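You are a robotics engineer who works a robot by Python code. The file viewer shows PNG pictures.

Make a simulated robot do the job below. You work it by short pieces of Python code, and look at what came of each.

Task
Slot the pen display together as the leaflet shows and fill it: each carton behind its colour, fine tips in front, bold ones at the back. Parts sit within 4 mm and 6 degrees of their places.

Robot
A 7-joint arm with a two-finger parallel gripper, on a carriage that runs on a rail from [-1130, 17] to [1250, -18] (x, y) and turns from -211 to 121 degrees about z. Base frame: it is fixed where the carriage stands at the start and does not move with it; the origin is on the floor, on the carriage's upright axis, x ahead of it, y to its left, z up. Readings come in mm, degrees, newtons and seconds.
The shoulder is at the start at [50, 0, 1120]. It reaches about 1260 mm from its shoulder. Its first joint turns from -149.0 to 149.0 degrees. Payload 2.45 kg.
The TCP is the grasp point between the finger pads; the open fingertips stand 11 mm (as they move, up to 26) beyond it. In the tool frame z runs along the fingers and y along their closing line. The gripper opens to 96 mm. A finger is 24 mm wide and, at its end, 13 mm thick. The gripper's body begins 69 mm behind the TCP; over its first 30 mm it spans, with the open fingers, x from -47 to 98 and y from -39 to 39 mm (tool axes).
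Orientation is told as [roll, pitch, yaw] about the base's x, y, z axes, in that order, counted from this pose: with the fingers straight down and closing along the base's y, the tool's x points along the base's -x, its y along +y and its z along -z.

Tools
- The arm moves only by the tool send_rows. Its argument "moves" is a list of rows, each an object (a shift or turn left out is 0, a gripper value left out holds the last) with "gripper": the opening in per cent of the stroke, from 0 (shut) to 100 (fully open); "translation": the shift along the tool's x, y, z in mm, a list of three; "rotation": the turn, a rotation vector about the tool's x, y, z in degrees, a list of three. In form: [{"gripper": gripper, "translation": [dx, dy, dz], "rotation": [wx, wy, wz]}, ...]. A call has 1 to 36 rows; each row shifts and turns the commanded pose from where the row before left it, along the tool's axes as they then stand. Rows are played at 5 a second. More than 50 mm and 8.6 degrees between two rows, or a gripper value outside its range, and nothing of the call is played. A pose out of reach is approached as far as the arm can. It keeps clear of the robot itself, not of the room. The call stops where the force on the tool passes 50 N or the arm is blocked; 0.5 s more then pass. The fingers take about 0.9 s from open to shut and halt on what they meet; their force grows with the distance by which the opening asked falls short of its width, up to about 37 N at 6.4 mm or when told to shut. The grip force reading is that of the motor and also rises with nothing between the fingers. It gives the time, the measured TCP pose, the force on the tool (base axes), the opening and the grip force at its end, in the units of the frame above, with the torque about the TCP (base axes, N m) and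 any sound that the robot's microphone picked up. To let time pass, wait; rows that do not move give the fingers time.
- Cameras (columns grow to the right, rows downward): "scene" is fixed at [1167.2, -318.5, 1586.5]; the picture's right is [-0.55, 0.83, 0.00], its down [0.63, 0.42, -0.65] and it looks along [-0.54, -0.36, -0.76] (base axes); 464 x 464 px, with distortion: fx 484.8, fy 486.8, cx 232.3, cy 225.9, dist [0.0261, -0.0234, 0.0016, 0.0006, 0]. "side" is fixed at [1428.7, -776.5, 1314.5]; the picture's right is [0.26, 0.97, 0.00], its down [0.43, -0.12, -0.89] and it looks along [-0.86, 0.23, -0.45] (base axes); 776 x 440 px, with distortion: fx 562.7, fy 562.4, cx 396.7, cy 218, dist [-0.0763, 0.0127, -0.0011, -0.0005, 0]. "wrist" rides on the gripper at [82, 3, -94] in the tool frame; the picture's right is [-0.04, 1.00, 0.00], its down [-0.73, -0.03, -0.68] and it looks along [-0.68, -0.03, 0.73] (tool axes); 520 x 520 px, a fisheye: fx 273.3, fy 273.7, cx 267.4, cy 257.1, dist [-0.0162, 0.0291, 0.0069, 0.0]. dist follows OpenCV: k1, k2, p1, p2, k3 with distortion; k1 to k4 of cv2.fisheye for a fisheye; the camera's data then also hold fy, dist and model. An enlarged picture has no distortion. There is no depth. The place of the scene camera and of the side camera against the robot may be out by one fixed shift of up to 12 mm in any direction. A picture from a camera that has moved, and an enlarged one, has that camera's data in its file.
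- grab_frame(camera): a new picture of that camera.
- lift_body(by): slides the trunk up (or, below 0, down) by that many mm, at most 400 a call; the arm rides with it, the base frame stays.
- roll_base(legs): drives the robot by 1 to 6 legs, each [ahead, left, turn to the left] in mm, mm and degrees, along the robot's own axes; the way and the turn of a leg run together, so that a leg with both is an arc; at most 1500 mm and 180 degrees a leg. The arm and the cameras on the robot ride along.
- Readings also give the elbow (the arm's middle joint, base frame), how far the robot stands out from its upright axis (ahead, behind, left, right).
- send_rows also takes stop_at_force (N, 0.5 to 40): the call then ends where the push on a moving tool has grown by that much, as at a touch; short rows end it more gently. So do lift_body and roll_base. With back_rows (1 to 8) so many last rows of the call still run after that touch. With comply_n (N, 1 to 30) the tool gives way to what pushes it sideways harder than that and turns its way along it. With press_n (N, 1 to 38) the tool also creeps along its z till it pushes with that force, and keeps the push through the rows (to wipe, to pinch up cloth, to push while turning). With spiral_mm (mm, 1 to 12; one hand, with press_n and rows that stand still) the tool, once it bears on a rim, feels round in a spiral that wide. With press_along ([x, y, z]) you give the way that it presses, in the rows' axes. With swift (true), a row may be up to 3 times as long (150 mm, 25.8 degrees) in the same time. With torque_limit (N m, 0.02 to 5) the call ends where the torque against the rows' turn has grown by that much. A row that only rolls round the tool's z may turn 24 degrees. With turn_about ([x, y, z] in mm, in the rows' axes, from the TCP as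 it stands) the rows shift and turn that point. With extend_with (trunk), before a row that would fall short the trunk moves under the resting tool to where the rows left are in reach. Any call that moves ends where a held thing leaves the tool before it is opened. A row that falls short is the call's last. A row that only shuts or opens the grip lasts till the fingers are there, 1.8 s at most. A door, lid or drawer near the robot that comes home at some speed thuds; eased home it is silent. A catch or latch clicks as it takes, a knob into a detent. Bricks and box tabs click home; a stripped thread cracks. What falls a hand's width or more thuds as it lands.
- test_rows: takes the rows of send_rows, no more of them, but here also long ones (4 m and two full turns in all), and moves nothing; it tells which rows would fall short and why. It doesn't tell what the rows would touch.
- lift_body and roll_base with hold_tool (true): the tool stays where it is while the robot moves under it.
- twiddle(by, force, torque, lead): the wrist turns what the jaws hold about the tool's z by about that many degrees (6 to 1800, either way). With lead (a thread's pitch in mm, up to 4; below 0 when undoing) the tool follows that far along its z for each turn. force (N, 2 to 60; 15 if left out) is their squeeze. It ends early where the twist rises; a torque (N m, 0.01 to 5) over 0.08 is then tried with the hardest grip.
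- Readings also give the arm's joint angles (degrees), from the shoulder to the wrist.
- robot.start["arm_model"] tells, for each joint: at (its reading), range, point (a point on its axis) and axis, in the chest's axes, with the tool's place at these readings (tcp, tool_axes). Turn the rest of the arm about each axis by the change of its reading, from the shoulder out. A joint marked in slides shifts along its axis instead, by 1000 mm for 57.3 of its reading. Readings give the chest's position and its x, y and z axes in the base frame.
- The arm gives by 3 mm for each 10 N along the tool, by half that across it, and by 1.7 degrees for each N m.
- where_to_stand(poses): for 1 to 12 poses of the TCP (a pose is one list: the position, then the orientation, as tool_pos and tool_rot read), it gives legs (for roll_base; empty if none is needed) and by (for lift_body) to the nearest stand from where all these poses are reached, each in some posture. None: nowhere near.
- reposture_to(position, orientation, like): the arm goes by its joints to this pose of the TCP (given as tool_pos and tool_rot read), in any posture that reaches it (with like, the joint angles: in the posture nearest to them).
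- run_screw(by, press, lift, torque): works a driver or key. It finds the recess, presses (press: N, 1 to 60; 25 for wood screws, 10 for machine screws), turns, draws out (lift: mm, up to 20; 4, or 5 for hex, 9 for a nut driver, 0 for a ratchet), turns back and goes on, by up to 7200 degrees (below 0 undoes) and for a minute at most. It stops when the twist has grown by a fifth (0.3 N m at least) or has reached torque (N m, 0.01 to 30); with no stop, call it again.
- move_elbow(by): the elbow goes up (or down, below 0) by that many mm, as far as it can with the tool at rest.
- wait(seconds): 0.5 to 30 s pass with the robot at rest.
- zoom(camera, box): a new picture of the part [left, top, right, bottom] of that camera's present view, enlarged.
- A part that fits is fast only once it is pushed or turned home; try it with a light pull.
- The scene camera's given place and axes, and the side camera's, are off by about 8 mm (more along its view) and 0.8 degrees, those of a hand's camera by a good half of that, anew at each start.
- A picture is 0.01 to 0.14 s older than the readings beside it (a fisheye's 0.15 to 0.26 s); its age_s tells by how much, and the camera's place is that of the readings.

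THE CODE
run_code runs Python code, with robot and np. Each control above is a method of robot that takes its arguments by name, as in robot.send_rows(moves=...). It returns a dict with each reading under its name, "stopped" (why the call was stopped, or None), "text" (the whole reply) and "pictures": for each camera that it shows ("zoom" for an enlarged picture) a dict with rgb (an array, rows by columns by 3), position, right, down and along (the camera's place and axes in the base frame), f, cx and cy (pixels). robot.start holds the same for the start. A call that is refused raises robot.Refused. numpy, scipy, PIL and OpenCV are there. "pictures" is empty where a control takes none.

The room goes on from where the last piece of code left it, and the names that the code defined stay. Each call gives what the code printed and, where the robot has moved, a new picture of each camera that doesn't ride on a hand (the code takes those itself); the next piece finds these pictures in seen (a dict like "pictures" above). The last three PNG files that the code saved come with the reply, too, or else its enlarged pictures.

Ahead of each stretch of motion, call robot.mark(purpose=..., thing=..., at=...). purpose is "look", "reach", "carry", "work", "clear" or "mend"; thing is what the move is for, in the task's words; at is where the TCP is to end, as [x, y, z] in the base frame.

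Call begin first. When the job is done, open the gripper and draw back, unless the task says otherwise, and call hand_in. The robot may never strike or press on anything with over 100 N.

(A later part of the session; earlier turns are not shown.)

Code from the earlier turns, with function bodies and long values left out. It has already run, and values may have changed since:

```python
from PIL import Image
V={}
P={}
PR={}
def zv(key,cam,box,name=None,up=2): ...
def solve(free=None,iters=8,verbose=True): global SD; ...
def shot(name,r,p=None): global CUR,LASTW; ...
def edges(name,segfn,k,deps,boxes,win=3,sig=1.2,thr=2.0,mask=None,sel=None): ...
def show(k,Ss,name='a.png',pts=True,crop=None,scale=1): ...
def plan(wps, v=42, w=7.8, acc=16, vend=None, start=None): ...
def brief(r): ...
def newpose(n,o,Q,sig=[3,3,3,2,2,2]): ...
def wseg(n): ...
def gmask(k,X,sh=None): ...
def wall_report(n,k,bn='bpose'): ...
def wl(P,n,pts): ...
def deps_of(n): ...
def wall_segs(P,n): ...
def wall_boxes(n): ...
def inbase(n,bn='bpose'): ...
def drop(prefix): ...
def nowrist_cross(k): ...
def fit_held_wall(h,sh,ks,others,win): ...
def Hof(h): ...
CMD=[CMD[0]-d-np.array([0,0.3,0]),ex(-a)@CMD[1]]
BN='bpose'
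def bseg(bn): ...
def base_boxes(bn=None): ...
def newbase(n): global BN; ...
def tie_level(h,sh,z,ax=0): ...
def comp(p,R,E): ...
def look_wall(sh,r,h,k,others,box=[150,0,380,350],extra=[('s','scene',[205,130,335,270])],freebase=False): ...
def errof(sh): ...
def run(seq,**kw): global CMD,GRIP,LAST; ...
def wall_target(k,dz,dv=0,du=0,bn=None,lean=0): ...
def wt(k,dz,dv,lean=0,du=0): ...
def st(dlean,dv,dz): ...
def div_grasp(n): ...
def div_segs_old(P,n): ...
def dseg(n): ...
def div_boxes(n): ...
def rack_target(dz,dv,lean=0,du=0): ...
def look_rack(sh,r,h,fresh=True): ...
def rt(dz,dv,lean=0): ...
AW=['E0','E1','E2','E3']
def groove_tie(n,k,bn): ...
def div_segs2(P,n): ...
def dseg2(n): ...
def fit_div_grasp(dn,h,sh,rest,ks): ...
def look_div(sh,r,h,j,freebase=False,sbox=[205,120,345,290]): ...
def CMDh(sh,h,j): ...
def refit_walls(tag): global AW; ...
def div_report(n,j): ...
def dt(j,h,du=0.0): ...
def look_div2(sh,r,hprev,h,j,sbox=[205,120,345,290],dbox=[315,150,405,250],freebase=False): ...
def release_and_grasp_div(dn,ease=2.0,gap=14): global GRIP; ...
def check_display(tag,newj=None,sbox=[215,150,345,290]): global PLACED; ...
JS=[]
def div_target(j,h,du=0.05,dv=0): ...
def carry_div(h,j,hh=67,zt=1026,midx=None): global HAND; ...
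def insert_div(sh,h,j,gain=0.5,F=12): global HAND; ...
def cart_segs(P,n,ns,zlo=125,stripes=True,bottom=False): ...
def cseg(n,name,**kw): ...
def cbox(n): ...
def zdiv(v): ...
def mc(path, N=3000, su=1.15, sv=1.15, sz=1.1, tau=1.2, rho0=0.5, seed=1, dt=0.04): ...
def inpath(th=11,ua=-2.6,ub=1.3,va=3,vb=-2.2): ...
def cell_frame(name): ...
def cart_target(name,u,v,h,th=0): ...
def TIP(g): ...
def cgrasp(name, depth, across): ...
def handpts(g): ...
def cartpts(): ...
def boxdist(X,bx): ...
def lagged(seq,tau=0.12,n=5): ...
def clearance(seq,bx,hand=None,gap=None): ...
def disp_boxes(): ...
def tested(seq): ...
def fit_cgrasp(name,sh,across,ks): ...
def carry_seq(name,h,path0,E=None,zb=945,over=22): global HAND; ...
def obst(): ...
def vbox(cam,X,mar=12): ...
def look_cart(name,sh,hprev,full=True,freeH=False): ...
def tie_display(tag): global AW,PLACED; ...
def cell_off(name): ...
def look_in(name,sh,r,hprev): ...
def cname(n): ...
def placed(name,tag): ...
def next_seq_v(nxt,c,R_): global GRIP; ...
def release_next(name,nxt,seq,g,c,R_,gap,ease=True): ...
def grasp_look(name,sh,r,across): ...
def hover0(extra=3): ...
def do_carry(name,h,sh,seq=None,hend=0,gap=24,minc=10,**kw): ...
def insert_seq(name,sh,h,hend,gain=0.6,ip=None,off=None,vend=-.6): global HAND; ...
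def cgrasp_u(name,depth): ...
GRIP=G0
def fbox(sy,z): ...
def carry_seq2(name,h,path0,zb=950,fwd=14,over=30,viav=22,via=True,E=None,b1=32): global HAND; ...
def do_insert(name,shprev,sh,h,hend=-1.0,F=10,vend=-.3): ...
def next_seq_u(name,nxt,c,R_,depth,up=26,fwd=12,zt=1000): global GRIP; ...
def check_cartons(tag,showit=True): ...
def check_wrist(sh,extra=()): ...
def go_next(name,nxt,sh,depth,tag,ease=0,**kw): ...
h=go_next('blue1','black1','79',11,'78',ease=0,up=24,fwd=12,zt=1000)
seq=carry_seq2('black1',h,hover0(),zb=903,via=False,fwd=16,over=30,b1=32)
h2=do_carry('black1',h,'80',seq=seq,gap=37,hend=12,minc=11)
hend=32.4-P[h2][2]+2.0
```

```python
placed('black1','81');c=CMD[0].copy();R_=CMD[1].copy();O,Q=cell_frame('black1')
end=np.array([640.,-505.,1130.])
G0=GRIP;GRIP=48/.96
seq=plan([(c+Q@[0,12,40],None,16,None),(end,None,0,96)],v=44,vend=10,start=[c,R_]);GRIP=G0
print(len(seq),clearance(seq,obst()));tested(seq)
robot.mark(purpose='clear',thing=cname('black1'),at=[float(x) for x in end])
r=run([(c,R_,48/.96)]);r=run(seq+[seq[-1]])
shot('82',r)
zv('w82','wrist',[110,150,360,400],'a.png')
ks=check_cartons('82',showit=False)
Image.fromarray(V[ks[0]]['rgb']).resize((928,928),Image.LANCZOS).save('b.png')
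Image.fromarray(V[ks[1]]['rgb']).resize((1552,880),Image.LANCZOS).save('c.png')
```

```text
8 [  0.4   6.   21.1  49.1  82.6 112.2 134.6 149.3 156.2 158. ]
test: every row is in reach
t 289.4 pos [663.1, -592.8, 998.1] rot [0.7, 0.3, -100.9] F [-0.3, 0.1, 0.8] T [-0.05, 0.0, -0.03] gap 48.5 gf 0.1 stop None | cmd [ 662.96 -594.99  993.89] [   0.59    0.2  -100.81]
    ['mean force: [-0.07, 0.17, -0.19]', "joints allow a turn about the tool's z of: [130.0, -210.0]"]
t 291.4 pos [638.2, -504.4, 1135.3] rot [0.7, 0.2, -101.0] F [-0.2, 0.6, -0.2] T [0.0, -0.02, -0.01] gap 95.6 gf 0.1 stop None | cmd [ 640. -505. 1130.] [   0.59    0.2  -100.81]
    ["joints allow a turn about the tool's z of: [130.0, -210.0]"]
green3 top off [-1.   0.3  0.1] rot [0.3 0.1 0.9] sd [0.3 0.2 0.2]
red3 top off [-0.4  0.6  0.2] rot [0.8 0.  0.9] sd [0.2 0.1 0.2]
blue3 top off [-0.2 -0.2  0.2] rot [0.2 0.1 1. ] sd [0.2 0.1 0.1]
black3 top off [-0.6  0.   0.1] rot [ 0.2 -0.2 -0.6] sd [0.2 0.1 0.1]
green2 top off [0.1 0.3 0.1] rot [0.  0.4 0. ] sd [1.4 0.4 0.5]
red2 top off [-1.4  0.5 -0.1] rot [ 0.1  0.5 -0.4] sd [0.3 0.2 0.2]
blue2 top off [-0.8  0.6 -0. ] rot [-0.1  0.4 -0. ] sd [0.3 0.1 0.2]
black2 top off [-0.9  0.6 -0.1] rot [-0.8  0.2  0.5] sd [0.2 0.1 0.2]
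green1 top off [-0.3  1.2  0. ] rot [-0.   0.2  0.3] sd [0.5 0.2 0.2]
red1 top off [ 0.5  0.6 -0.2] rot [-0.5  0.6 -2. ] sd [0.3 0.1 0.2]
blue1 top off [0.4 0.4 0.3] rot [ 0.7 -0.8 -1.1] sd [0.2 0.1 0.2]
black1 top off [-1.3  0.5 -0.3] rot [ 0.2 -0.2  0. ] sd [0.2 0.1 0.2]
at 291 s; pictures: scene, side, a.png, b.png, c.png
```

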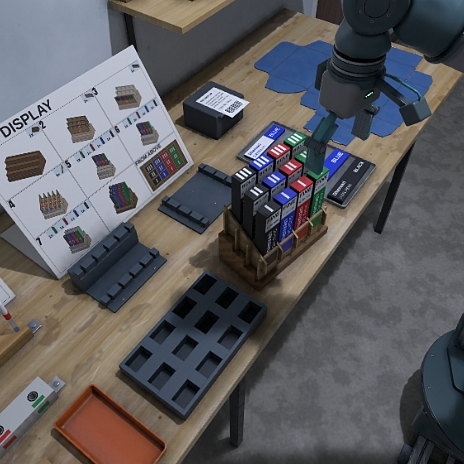

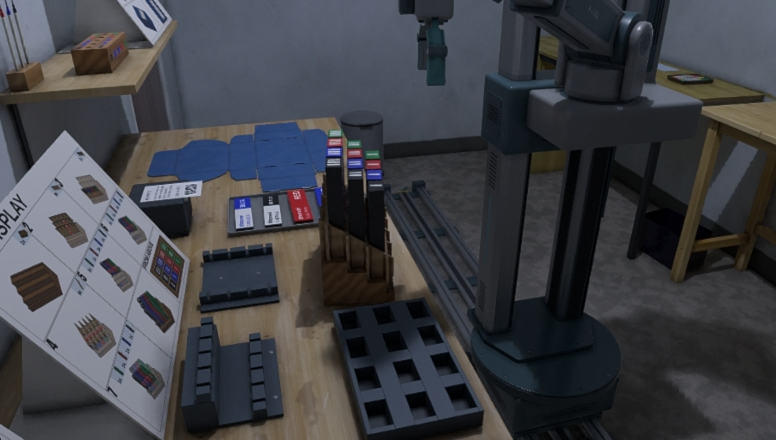

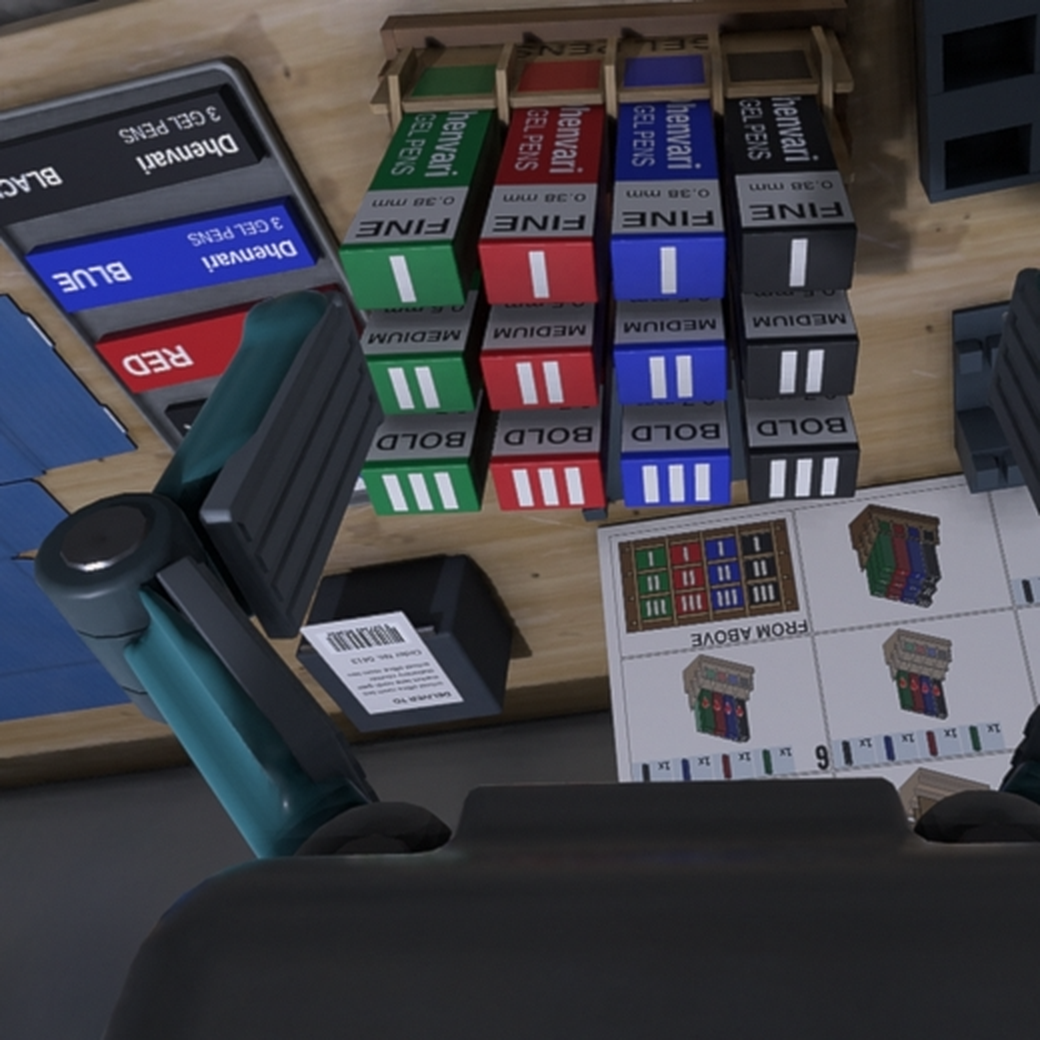

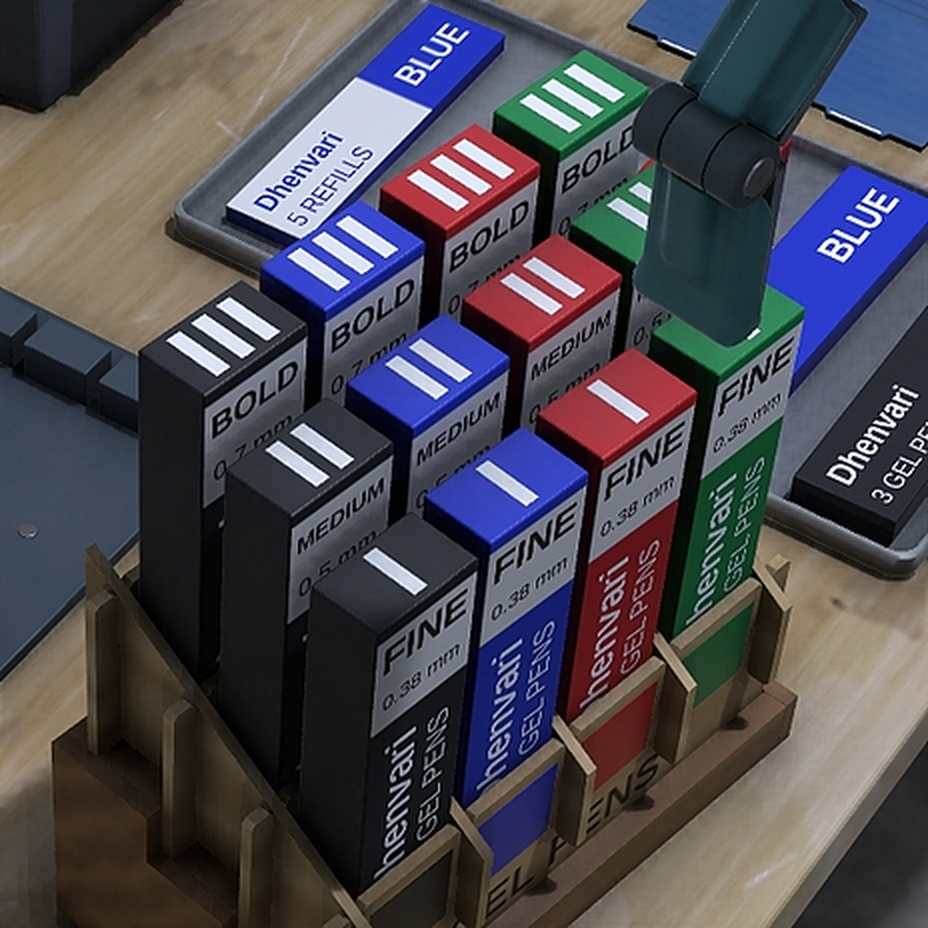

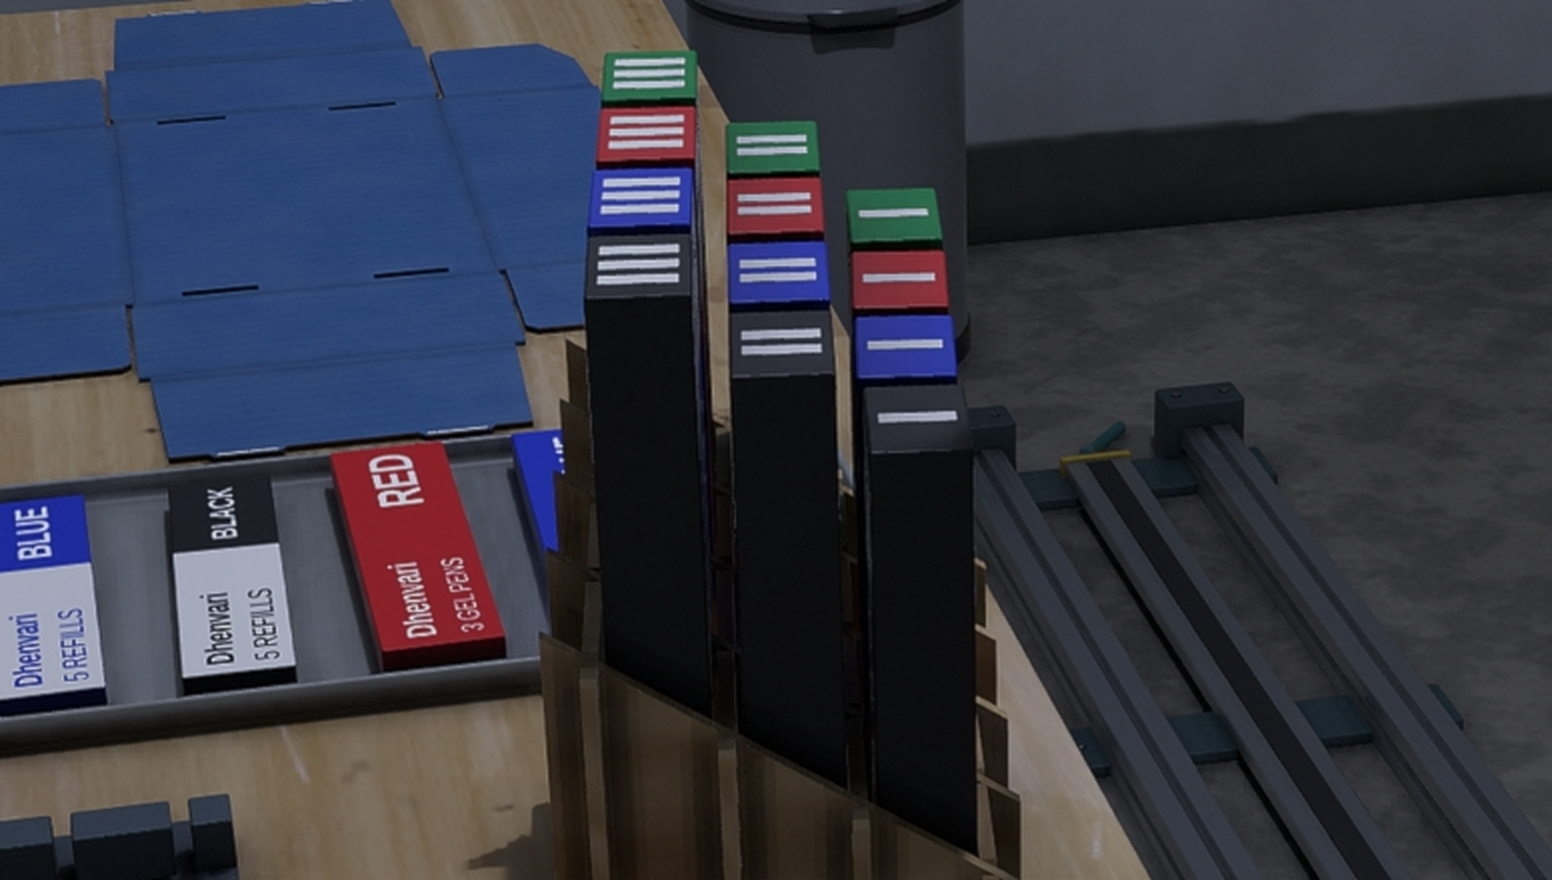

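```python
zv('sx82','scene',[212,185,335,295]);zv('dx82','side',[310,170,405,310]);zv('wx82','wrist',[170,135,340,250]);ks=['sx82','dx82','wx82']
newbase('b82');refit_walls('82f')
for k,m in enumerate(AW):
    o,Q=wall_target(k,-15.4,0,0.0);P[m][:]=[*o,0,0,P[BN][2]];PR[m][0][:]=P[m]
PLACED=[]
for j in JS:
    n='F%d_82f'%j;newpose(n,*div_target(j,0),[1.5,1.5,3,1.5,1,.5]);PLACED.append(n)
for win in (5,3,2):
    bx=obst()+base_boxes()
    for k in ks:
        for n in PLACED: edges(n,dseg2(n),k,[n,'ddim'],bx,win,mask=gmask)
        for m in AW: edges(m,wseg(m),k,[m,'wdim'],bx,min(win,4),mask=gmask)
        edges('base',bseg(BN),k,[BN,'bdim'],bx,min(win,4),mask=gmask)
    solve(free=PLACED+AW+[BN,'shot_82'],iters=3,verbose=win==2)
print(P[BN].round(2),P['bpose'].round(2))
for n,j in zip(PLACED,JS): div_report(n,j)
for k,m in enumerate(AW): wall_report(m,k,BN)
show('sx82',[],'a.png');show('dx82',[],'b.png');show('wx82',[],'c.png')
```

```text
cost 170.3 it 2
[ 583.62 -658.74  -10.89  852.25] [ 583.97 -658.25  -10.86  852.25]
slot 0 [-0.17 -0.45 -0.57]  slot 1 [-0.17 -0.45 -0.56]  slot 2 [-0.17 -0.44 -0.55]  slot 3 [-0.17 -0.44 -0.55]  rot [ 0.01 -0.03  0.02]
slot 0 [ 0.   -0.41 -0.43]  slot 1 [ 0.1  -0.33 -0.3 ]  slot 2 [ 0.21 -0.24 -0.18]  slot 3 [ 0.31 -0.16 -0.06]  rot [ 0.23 -0.47  0.11]
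slot 0 [-0.47 -0.16  0.2 ]  slot 1 [-0.11 -0.16  0.19]  slot 2 [ 0.26 -0.17  0.19]  slot 3 [ 0.62 -0.17  0.19]  rot [-0.01 -0.33 -0.47]
slot 0 [-1.59 -0.5  -1.02]  slot 1 [-0.88 -0.31 -0.71]  slot 2 [-0.16 -0.11 -0.4 ]  slot 3 [ 0.55  0.08 -0.08]  rot [ 0.57 -1.08 -0.64]
slot 0 [ 0.19 -0.19  0.09]  slot 1 [ 0.34 -0.15  0.15]  slot 2 [ 0.49 -0.11  0.2 ]  slot 3 [ 0.64 -0.08  0.26]  rot [ 0.1   0.26 -0.45]
bot- [  0.26  -0.02 -15.47]  bot+ [  0.26   0.01 -15.49]  top [ 0.27 -0.08 62.18]  rot [0.05 0.01 0.01]
bot- [  0.4    0.01 -15.48]  bot+ [  0.4    0.1  -15.51]  top [ 0.41  0.02 62.17]  rot [0.02 0.01 0.03]
bot- [  0.38   0.01 -15.45]  bot+ [  0.38   0.1  -15.48]  top [ 0.39 -0.17 62.2 ]  rot [0.16 0.01 0.03]
bot- [  0.38   0.06 -15.3 ]  bot+ [  0.38  -0.11 -15.3 ]  top [ 0.38  0.14 62.36]  rot [-0.13  0.   -0.05]
at 291 s; pictures: a.png, b.png, c.png
```

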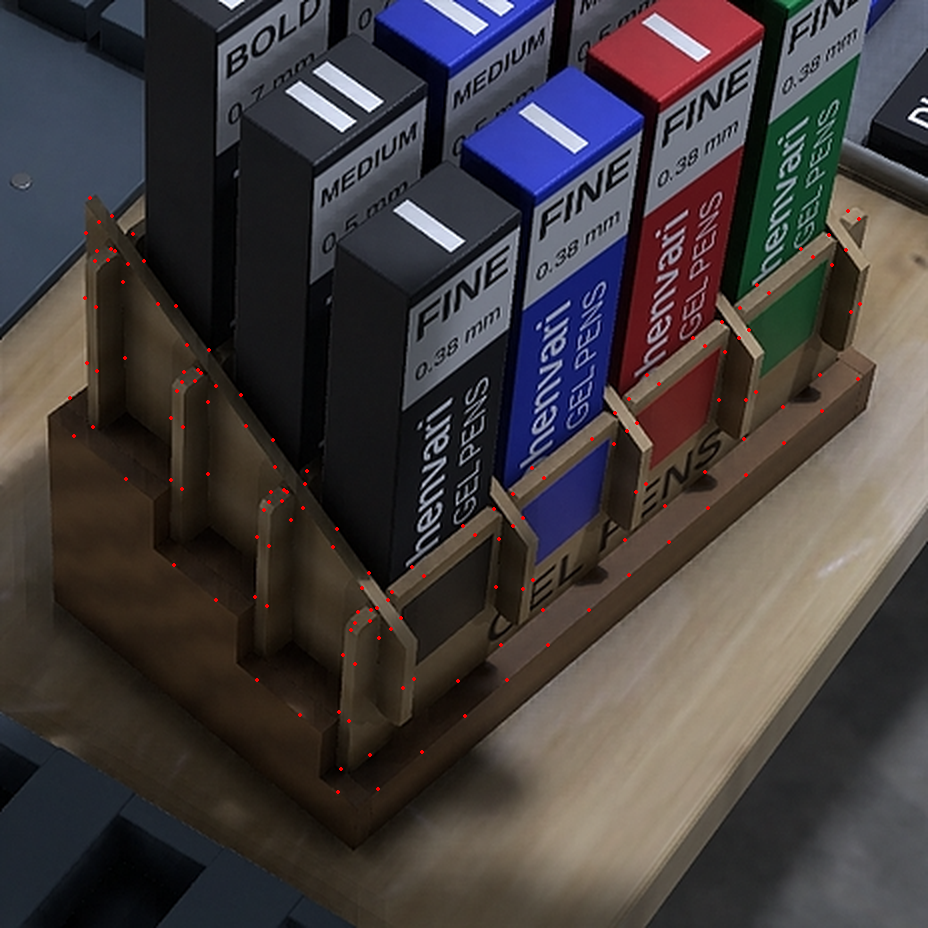

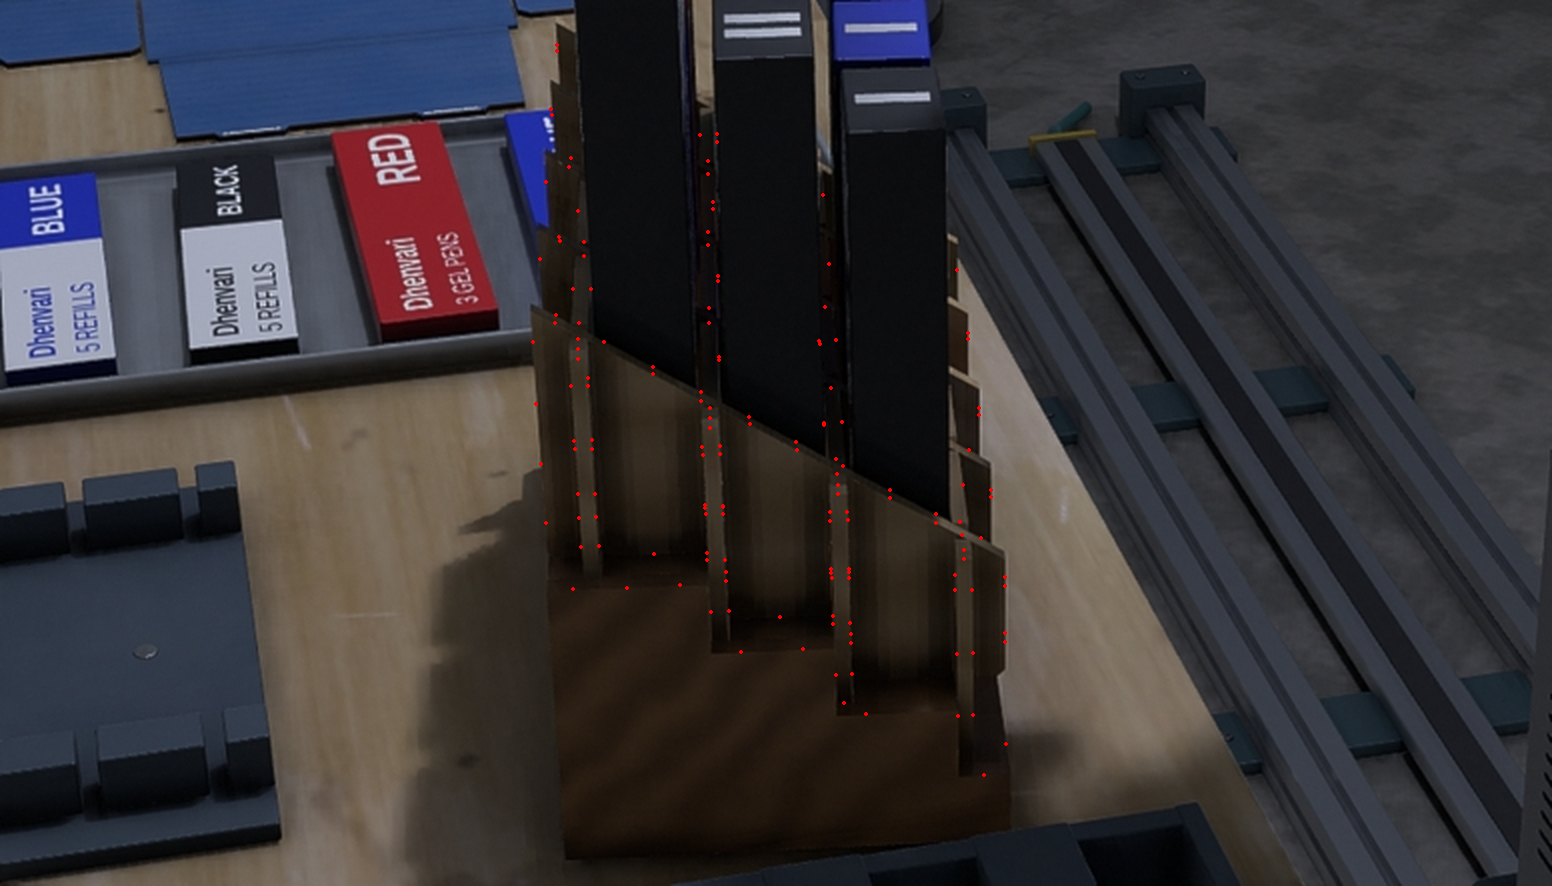

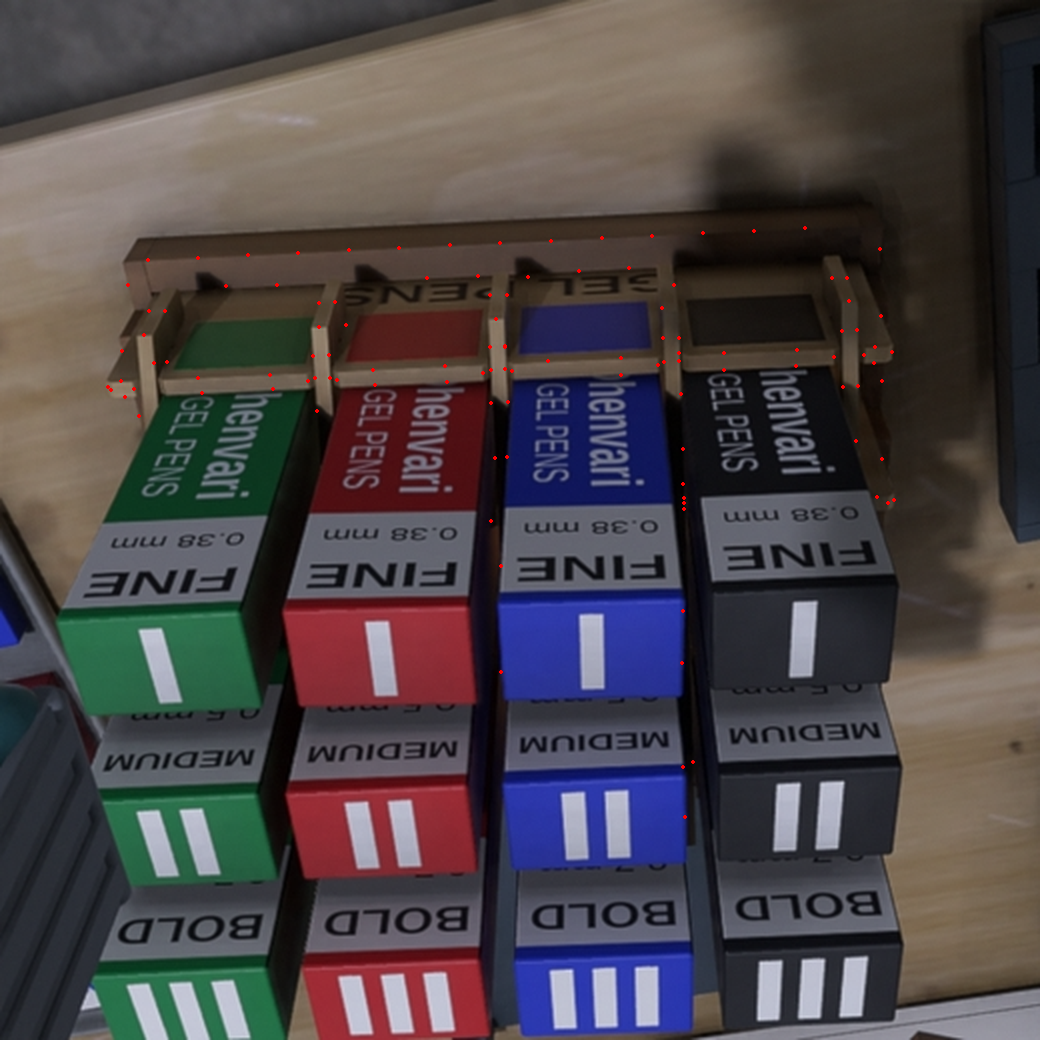

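Request:
hand_in()

```text
Handed in.
```

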